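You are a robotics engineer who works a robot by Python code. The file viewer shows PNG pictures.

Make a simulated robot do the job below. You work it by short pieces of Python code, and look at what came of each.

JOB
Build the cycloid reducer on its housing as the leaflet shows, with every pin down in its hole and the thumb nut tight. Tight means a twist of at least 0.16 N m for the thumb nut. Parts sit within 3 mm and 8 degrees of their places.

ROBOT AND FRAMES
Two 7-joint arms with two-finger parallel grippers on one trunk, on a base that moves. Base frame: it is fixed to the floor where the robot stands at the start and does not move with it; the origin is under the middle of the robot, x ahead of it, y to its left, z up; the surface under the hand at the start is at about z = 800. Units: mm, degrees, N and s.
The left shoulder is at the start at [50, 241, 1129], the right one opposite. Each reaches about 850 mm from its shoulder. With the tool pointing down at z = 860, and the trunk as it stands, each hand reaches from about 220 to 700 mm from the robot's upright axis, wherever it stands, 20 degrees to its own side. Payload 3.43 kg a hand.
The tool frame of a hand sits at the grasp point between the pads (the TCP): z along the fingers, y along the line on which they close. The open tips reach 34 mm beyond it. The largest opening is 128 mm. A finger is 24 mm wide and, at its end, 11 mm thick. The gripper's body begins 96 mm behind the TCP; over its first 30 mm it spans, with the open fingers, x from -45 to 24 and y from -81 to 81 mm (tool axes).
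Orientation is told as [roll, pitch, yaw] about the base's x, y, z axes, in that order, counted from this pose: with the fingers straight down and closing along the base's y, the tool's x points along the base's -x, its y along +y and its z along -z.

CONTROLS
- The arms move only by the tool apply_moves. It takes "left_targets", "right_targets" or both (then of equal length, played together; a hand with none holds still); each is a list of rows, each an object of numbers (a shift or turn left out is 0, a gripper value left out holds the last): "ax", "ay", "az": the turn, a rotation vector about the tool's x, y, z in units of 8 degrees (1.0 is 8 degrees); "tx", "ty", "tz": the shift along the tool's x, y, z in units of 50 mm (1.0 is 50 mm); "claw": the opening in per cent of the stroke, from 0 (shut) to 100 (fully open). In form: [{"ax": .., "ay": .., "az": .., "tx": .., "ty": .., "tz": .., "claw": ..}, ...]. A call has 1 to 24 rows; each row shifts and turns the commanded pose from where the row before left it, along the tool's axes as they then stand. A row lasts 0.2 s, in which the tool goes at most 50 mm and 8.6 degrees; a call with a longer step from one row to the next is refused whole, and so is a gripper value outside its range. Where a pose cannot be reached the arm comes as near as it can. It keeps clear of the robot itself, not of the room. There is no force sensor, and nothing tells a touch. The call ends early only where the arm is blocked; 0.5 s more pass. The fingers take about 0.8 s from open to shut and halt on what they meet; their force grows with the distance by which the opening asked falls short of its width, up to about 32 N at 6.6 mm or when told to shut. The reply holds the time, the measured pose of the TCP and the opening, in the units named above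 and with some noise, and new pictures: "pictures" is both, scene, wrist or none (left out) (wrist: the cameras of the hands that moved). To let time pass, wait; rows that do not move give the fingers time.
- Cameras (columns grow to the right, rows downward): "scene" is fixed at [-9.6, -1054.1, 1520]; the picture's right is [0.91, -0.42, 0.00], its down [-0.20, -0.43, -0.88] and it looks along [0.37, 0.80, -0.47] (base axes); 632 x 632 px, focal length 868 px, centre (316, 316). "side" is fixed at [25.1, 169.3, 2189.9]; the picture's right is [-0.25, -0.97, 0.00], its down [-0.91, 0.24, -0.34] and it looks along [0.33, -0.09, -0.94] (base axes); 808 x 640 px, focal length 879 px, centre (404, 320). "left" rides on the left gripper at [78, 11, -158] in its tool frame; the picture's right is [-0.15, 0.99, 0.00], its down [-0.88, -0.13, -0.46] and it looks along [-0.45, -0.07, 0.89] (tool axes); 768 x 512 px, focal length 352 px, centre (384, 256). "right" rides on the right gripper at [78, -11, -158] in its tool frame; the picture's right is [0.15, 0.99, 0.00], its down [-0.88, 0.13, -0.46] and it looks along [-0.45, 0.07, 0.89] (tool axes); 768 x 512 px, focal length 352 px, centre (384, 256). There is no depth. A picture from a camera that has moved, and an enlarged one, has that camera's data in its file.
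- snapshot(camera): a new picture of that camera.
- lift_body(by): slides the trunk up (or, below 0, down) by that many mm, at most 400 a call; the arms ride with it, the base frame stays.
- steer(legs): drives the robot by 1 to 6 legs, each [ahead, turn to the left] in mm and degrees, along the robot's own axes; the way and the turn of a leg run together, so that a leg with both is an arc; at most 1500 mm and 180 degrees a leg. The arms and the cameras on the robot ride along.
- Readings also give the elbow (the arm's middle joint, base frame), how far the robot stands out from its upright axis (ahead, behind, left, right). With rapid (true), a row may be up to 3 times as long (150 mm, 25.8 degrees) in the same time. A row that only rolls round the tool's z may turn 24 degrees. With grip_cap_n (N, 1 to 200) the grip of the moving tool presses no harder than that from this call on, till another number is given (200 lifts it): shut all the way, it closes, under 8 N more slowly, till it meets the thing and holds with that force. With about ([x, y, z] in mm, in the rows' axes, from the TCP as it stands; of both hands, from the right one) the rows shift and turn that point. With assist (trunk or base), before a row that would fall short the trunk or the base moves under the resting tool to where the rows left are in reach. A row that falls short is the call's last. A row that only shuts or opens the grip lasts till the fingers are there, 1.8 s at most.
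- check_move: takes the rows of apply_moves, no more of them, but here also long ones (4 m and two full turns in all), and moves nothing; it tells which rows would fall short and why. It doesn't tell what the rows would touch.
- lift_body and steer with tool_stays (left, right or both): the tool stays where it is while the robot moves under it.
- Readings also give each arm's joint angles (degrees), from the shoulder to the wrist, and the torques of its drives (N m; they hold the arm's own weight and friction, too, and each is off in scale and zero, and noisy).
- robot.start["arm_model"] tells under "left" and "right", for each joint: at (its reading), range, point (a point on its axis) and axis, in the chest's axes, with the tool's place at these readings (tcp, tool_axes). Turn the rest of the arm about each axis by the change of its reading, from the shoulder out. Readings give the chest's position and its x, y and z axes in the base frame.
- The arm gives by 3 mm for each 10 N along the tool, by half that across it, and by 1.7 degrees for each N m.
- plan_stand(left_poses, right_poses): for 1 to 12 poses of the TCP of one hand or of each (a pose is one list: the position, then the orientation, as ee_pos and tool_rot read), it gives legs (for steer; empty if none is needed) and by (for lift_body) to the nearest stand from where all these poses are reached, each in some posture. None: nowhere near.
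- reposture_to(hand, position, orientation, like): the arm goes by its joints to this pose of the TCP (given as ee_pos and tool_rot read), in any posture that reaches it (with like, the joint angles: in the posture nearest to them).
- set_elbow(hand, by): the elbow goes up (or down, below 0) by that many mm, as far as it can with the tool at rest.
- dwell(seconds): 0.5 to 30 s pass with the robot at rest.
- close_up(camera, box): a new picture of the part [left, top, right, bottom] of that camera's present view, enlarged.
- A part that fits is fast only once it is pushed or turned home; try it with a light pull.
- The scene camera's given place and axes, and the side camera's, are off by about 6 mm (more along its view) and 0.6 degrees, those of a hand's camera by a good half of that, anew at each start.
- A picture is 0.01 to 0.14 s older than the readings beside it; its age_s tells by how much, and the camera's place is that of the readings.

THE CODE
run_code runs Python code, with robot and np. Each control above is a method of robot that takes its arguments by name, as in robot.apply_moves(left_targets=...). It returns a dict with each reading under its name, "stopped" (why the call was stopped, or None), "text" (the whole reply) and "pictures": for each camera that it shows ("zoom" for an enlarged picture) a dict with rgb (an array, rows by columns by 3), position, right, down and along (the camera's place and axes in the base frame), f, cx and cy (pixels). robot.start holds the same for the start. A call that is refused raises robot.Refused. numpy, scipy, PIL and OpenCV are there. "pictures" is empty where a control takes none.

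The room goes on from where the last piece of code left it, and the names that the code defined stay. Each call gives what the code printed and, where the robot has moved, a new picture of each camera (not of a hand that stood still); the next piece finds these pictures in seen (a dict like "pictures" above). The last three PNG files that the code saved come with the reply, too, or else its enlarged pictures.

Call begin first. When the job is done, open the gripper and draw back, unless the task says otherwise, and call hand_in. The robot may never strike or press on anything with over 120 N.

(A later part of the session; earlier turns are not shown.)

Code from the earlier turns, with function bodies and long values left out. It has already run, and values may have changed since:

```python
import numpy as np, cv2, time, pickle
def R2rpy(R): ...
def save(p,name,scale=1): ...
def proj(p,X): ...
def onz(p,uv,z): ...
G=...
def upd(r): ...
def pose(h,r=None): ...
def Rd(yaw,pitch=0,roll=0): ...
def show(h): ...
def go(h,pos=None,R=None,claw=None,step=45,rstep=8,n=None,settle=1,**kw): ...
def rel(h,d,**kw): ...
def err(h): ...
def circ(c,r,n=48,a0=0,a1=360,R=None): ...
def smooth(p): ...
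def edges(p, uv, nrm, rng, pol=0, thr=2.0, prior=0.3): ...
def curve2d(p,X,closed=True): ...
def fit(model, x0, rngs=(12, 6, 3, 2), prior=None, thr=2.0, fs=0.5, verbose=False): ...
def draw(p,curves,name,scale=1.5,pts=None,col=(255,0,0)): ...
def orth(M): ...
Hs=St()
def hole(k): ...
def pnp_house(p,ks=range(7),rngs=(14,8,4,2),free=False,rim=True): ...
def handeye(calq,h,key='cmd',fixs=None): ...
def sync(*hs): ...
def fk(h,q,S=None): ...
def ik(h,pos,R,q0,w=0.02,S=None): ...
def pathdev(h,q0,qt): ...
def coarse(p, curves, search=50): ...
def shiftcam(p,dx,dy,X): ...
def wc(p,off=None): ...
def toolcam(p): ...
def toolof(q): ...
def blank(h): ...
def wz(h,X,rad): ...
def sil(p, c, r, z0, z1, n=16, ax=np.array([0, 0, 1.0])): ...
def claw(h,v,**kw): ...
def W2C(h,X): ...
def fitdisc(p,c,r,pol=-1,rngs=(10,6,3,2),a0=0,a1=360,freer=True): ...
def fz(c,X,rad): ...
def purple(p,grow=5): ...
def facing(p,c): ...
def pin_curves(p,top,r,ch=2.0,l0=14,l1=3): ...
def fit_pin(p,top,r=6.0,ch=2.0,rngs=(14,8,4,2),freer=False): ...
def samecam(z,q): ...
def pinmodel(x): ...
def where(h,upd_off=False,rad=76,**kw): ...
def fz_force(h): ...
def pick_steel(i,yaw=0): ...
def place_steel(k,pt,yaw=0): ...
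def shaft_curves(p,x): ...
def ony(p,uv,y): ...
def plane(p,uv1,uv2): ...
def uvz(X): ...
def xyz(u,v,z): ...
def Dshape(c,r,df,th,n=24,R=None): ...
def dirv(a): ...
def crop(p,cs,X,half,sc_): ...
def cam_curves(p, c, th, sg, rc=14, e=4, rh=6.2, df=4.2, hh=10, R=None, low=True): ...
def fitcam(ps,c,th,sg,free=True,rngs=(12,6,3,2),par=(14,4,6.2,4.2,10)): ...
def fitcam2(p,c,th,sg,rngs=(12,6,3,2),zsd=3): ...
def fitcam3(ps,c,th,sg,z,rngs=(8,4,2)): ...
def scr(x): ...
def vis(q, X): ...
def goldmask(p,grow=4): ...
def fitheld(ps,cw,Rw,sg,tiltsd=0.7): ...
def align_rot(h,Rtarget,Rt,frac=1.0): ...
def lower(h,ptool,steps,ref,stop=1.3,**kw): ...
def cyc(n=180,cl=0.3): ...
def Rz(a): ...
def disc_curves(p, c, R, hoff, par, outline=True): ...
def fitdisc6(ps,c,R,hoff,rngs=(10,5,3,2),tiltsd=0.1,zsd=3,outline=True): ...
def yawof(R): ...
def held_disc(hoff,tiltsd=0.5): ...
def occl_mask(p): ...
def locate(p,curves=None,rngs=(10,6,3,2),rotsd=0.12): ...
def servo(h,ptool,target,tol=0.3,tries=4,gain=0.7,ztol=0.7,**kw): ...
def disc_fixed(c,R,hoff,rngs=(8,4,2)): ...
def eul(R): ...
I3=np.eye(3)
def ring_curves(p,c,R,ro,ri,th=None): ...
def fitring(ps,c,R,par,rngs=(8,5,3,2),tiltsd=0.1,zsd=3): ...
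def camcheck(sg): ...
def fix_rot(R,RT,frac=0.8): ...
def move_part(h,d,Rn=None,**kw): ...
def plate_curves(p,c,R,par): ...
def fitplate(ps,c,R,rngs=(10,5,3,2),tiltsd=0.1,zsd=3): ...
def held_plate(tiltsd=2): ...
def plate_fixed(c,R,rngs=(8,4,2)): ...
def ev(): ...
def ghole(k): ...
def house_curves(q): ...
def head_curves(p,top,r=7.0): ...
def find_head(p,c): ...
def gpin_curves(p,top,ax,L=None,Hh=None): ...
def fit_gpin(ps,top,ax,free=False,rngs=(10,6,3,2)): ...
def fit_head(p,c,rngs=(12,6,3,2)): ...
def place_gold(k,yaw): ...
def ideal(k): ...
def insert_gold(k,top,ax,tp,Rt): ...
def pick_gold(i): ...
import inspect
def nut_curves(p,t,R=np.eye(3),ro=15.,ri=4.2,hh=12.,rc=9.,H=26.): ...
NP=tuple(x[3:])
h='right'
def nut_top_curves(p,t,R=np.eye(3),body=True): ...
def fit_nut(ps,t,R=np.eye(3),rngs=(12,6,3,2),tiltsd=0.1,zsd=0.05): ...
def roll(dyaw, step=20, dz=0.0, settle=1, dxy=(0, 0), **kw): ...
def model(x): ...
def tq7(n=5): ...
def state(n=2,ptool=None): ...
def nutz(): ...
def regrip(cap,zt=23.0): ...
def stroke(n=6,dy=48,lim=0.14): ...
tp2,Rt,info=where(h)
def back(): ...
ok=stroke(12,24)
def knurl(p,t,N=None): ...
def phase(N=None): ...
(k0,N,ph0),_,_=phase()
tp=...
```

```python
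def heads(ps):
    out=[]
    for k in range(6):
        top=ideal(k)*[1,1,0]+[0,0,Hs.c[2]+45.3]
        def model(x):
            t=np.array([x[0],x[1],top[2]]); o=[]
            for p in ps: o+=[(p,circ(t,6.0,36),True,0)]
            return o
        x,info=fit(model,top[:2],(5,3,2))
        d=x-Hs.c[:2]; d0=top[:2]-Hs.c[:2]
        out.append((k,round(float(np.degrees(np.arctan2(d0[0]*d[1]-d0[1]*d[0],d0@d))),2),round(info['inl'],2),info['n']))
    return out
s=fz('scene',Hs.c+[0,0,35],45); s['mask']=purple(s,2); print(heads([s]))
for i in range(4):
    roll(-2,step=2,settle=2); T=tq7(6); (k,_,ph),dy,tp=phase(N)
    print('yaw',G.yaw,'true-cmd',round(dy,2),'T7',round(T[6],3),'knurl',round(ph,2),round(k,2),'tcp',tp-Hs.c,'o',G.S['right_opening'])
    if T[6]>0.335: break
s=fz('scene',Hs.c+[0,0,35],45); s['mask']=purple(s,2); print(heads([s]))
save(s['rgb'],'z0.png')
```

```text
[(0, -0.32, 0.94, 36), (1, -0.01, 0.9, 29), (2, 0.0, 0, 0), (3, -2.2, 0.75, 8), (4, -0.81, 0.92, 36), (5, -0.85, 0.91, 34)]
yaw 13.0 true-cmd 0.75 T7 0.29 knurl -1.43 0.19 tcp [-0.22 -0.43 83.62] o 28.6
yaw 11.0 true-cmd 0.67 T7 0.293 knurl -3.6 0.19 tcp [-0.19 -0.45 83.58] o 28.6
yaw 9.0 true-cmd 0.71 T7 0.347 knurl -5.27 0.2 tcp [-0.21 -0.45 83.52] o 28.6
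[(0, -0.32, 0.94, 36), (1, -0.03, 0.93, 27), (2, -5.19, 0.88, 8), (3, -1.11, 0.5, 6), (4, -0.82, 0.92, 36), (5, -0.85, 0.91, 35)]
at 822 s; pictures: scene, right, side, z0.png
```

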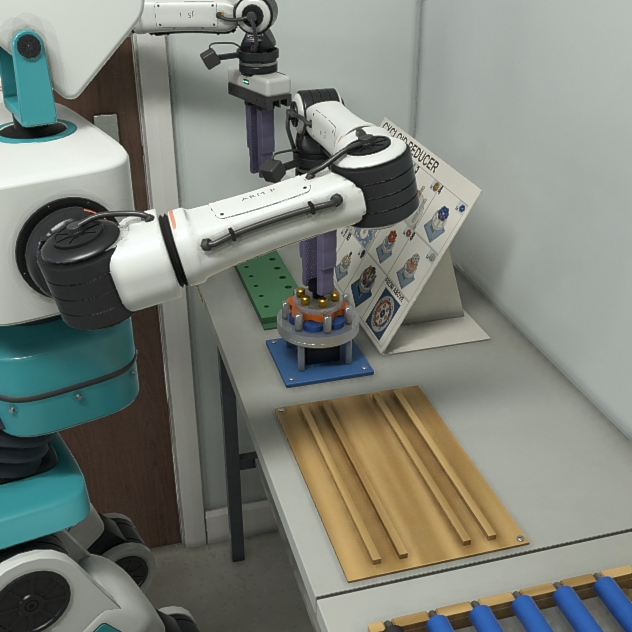

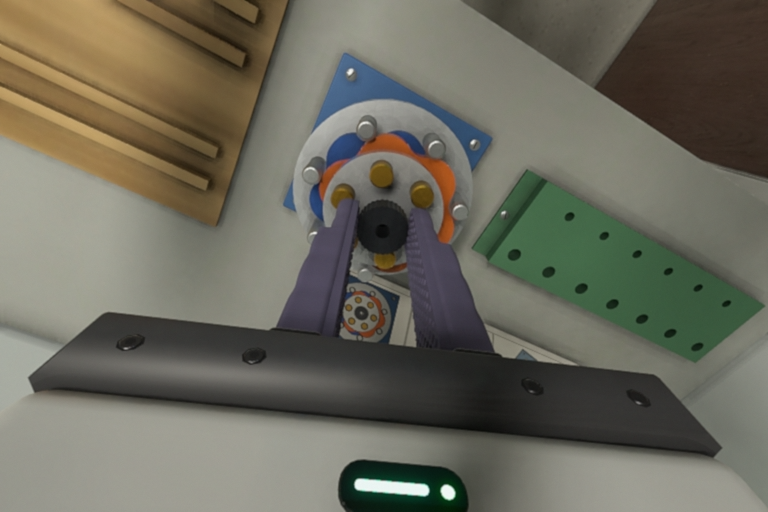

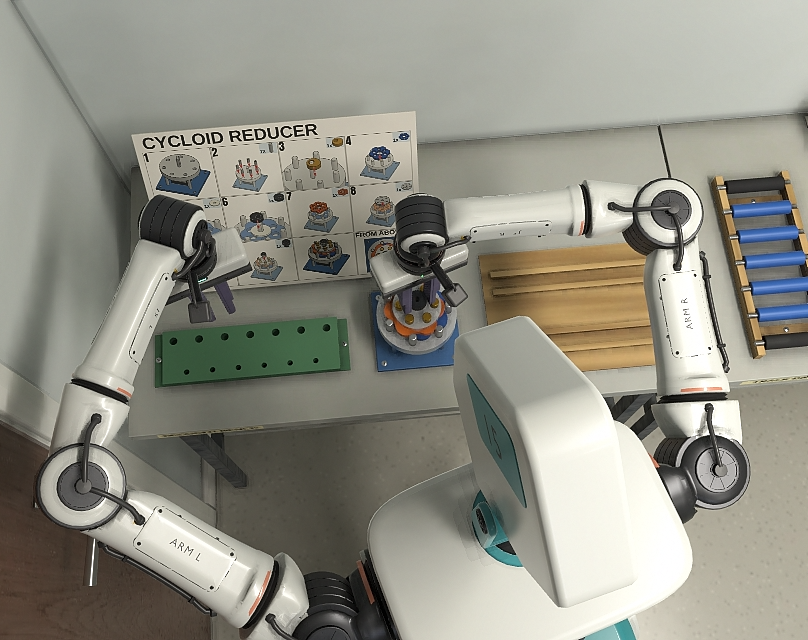

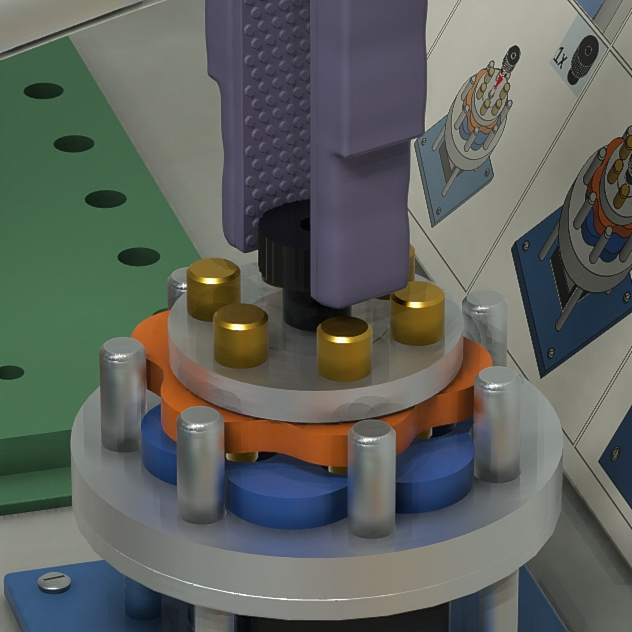

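```python
print('holding',tq7(8)[6])
print('open',claw(h,36)); G.cmd[h]=(pose(h)[0],Rd(G.yaw))
print('released T7',tq7(8)[6],phase(N))
d=nutz(); save(G.fitim,'z1.png')
rel(h,[0,0,25],step=8); rel(h,[0,0,30],settle=2)
print(phase(N))
tp,Rt,info=where(h); save(G.lastq['rgb'],'z0.png')
```

```text
holding 0.33499999999999996
open 45.8
released T7 0.0 ((np.float64(0.19178139875481787), 32, np.float64(-5.478478492860245)), np.float64(0.11437792550987069), array([493.79,  19.5 , 960.08]))
 nut top 61.18 bottom 35.18 0.65 46 wrist xy [ 0.1  -0.27] in tool [-0.31  0.39 22.3 ]
((np.float64(0.16597984629970122), 32, np.float64(-4.950403080244858)), np.float64(0.23503692719958735), array([ 493.41,   19.46, 1014.46]))
at 831 s; pictures: scene, right, side, z1.png, z0.png
```

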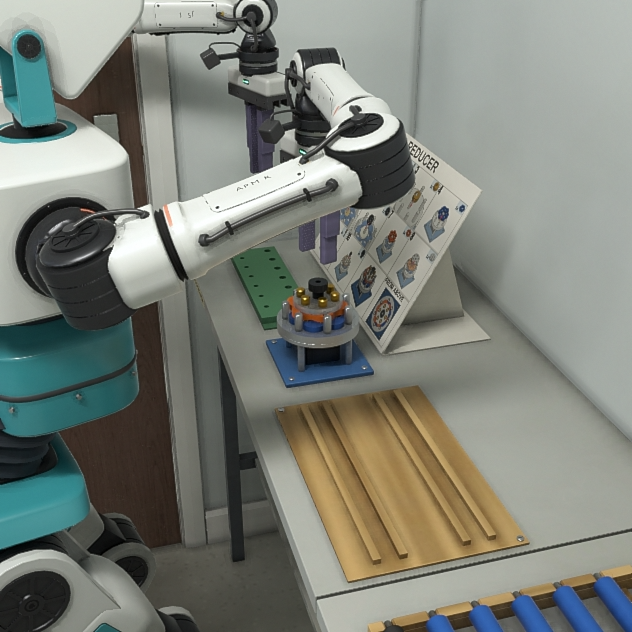

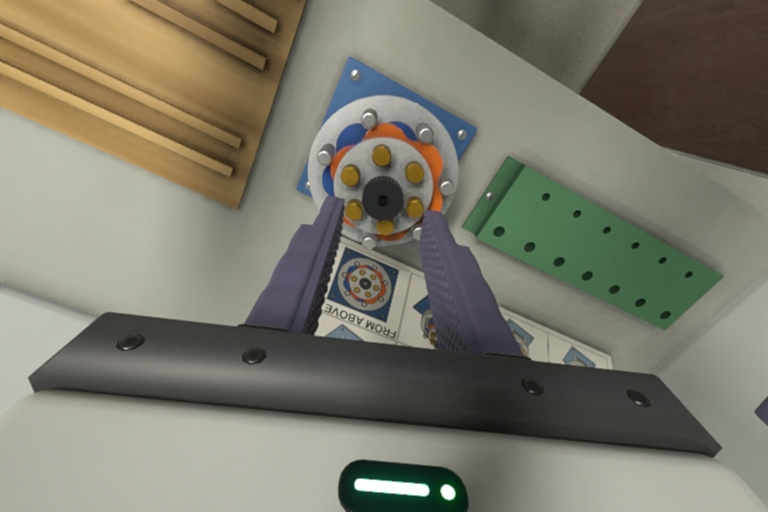

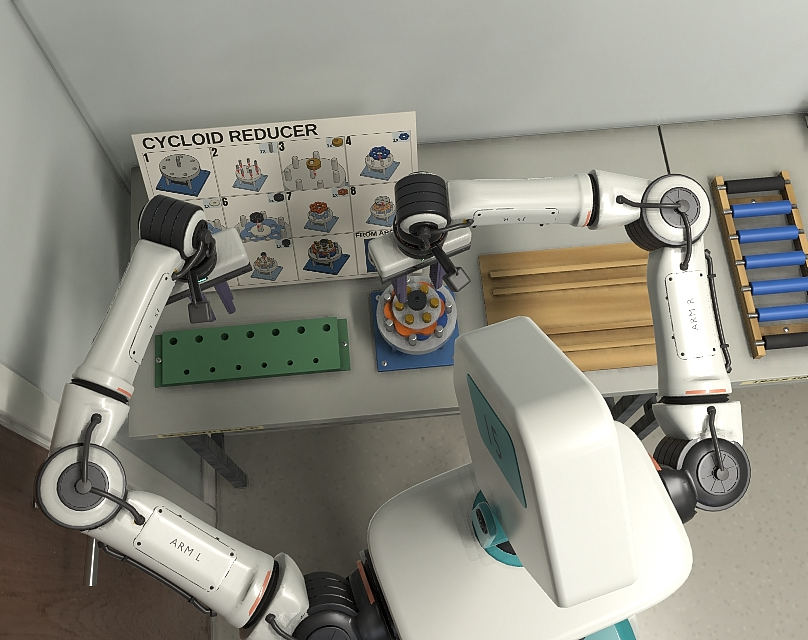

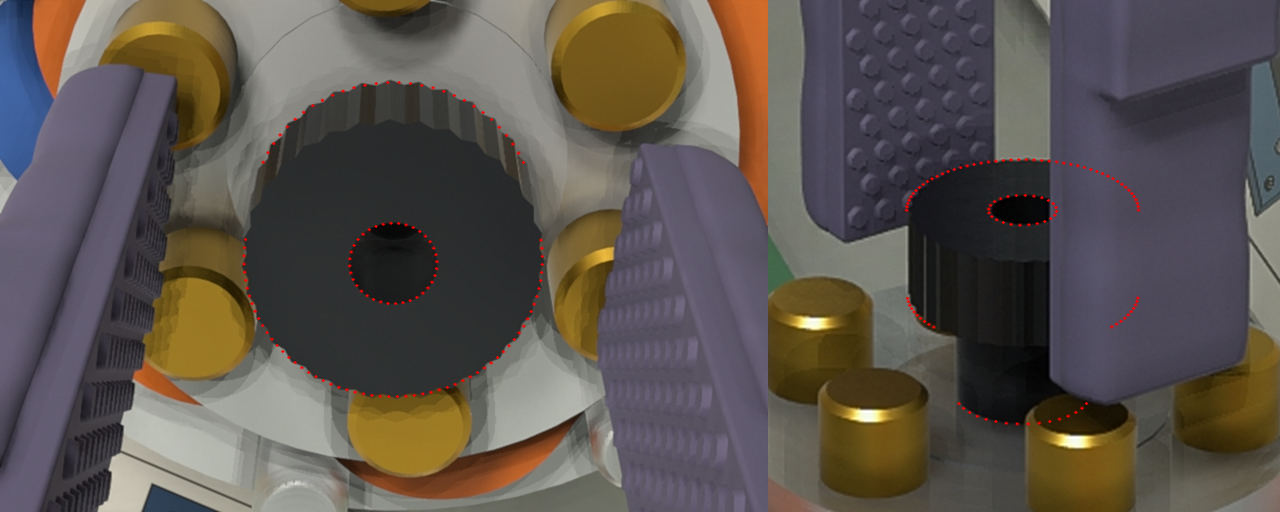

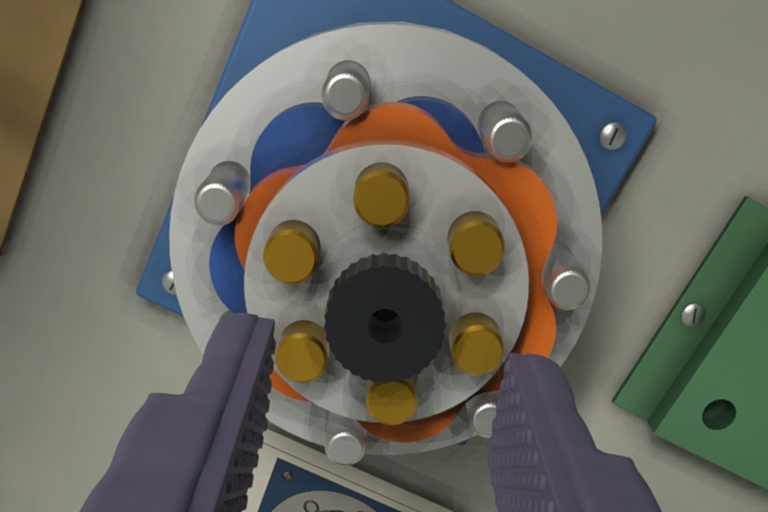

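```python
rel(h,[0,0,40]); go(h,[490,-130,1070],Rd(-15)); go(h,[500,-260,1110],Rd(-30))
claw('right',100,grip_cap_n=200); claw('left',100)
upd(robot.dwell(seconds=2))
s=fz('scene',Hs.c+[0,0,30],45); sd=fz('side',Hs.c+[0,0,35],60)
for k in range(6):
    top=ghole(k)+[0,0,12]
    def model(x):
        t=x[:3]; out=[]
        for p in (s,sd):
            a=facing(p,t)
            out+=[(p,circ(t,6.0,20,a+120,a+240) if p is s else circ(t-[0,0,1],7.0,24,a+100,a+260),False,0),(p,circ(t,6.0,20,a-60,a+60),False,0)]
            out+=[(p,X,False,0) for X in sil(p,t,7,-9,-2,6)]
        return out
    x,info=fit(model,top,(5,3,2)); print('brass',k,'top',round(x[2]-Hs.c[2],2),'xy',(x-ideal(k))[:2],round(info['inl'],2))
cs=[]
for k in range(7):
    top=hole(k)+[0,0,Hs.pinh]; cs.append(circ(top-[0,0,2],6,24))
for k in range(6): cs.append(circ(ghole(k)+[0,0,12],6,24))
cs+=[c_[0] for c_ in nut_curves(s,Hs.c+[-0.35,0.1,61.2],I3,*NP)][:2]
save(draw(s,cs,None,2)[200:1264],'z0.png')
z=robot.close_up(camera='side',box=[330,222,490,360])['pictures']['zoom']; save(z['rgb'],'z1.png')
show('left'); show('right')
```

```text
brass 0 top 45.34 xy [-0.19 -0.01] 0.9
brass 1 top 45.32 xy [-0.2   0.16] 0.93
brass 2 top 45.31 xy [-0.11 -0.01] 0.74
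brass 3 top 44.88 xy [0.34 0.1 ] 0.58
brass 4 top 45.31 xy [0.09 0.39] 0.95
brass 5 top 45.32 xy [0.07 0.44] 0.92
left t 840.2 pos [518.3, 305.4, 1049.0] rot [0.0, 0.1, 9.9] open 127.6 q [124.5, 38.5, -114.8, 83.3, -63.5, 91.6, -137.7] chest [44.4, 4.1, 1130.5]
right t 840.2 pos [498.9, -258.7, 1109.3] rot [-0.1, 0.1, -30.0] open 128.0 q [125.0, 57.0, -96.4, 96.7, -67.5, 110.5, -100.4] chest [44.4, 4.1, 1130.5]
at 840 s; pictures: scene, right, left, side, z0.png, z1.png
```

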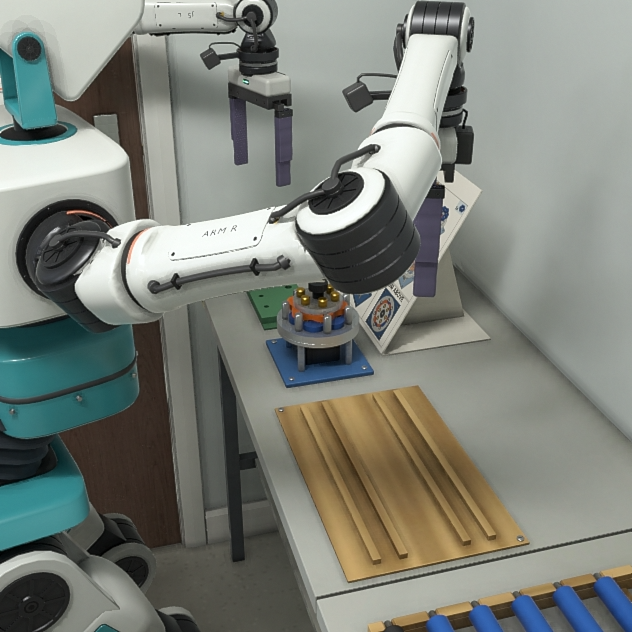

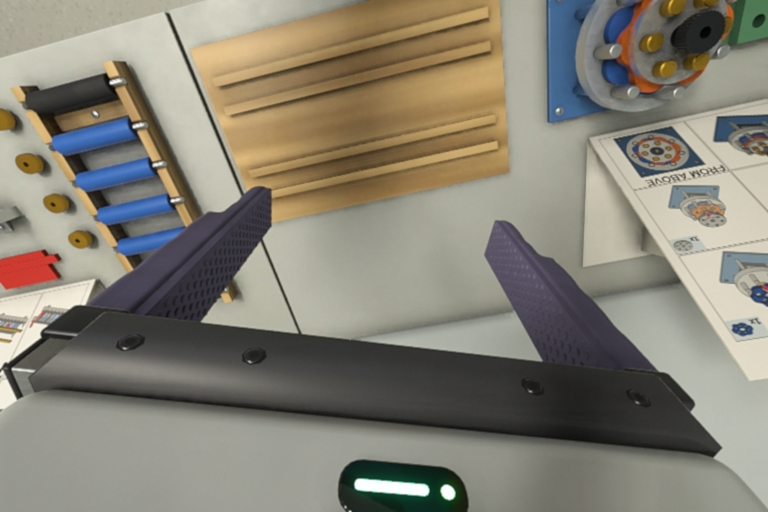

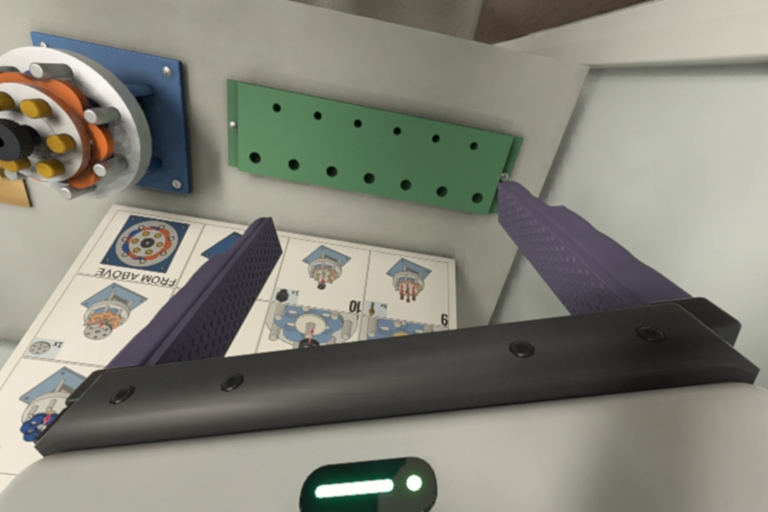

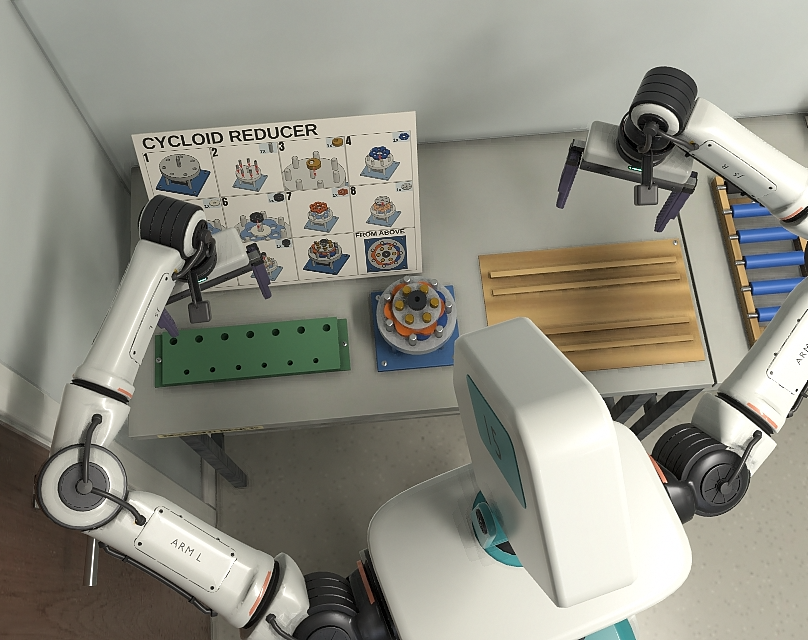

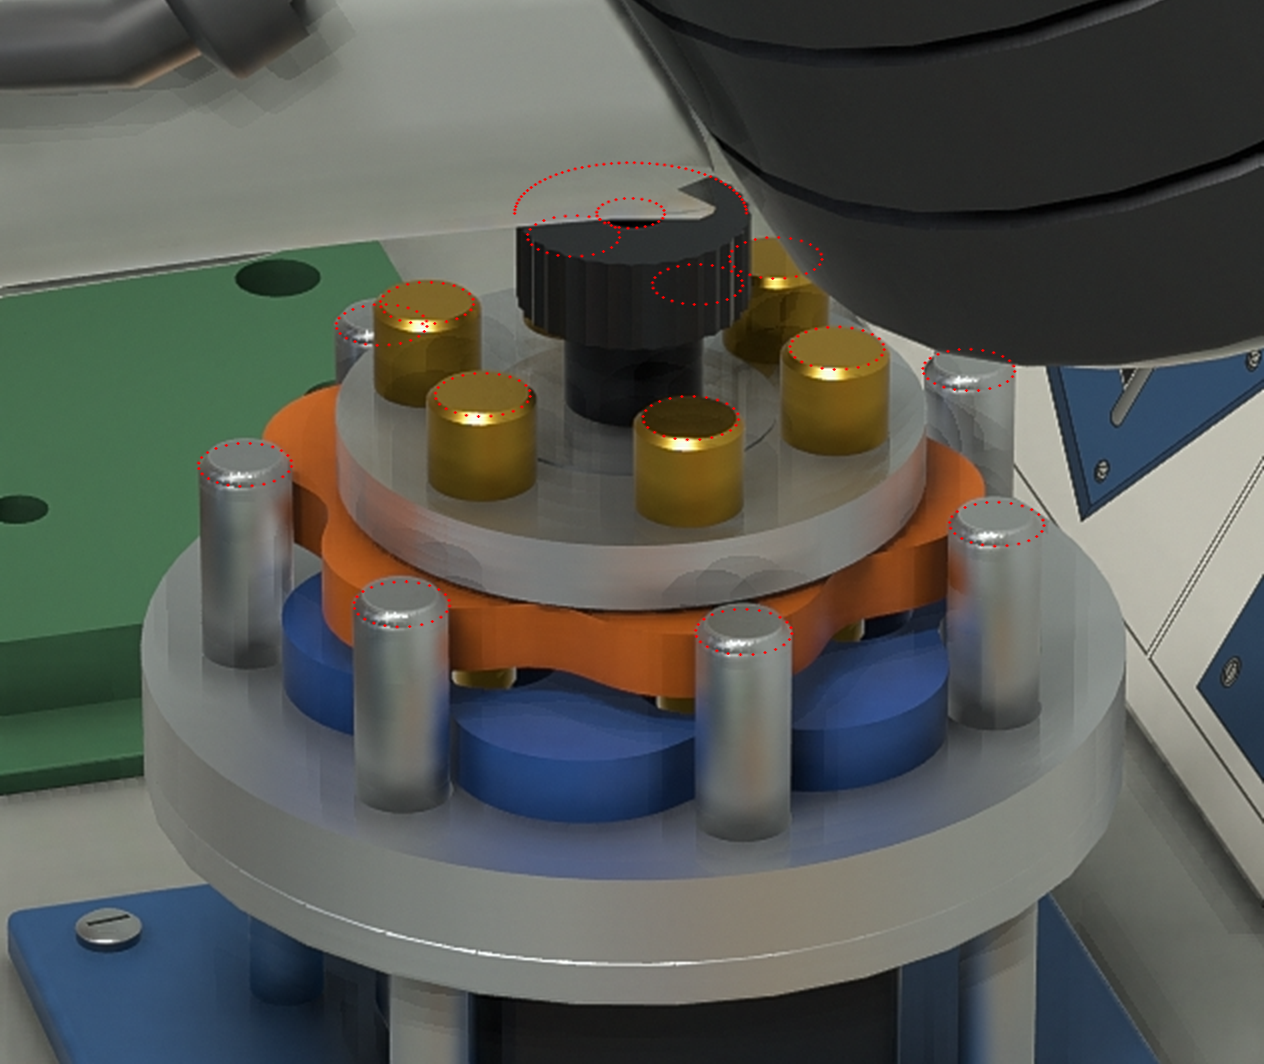

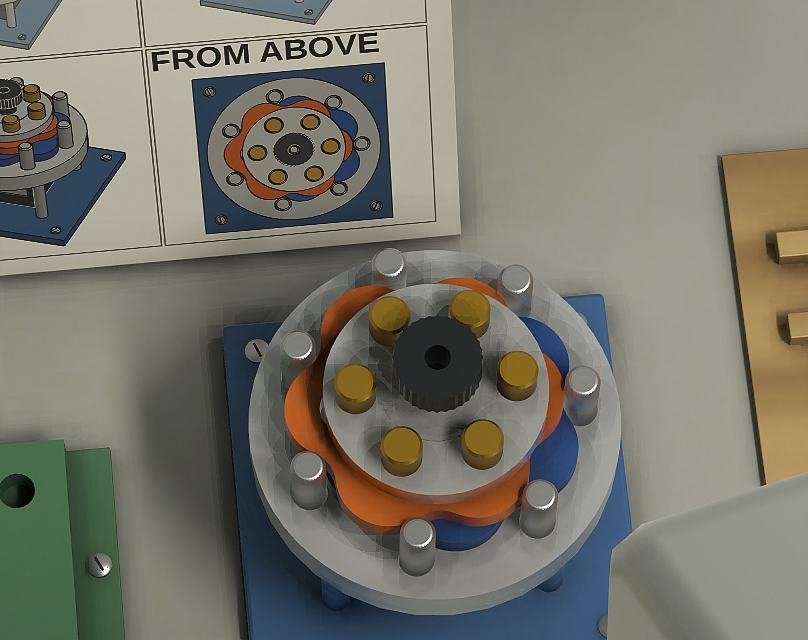

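Request:
hand_in()

```text
Handed in.
```

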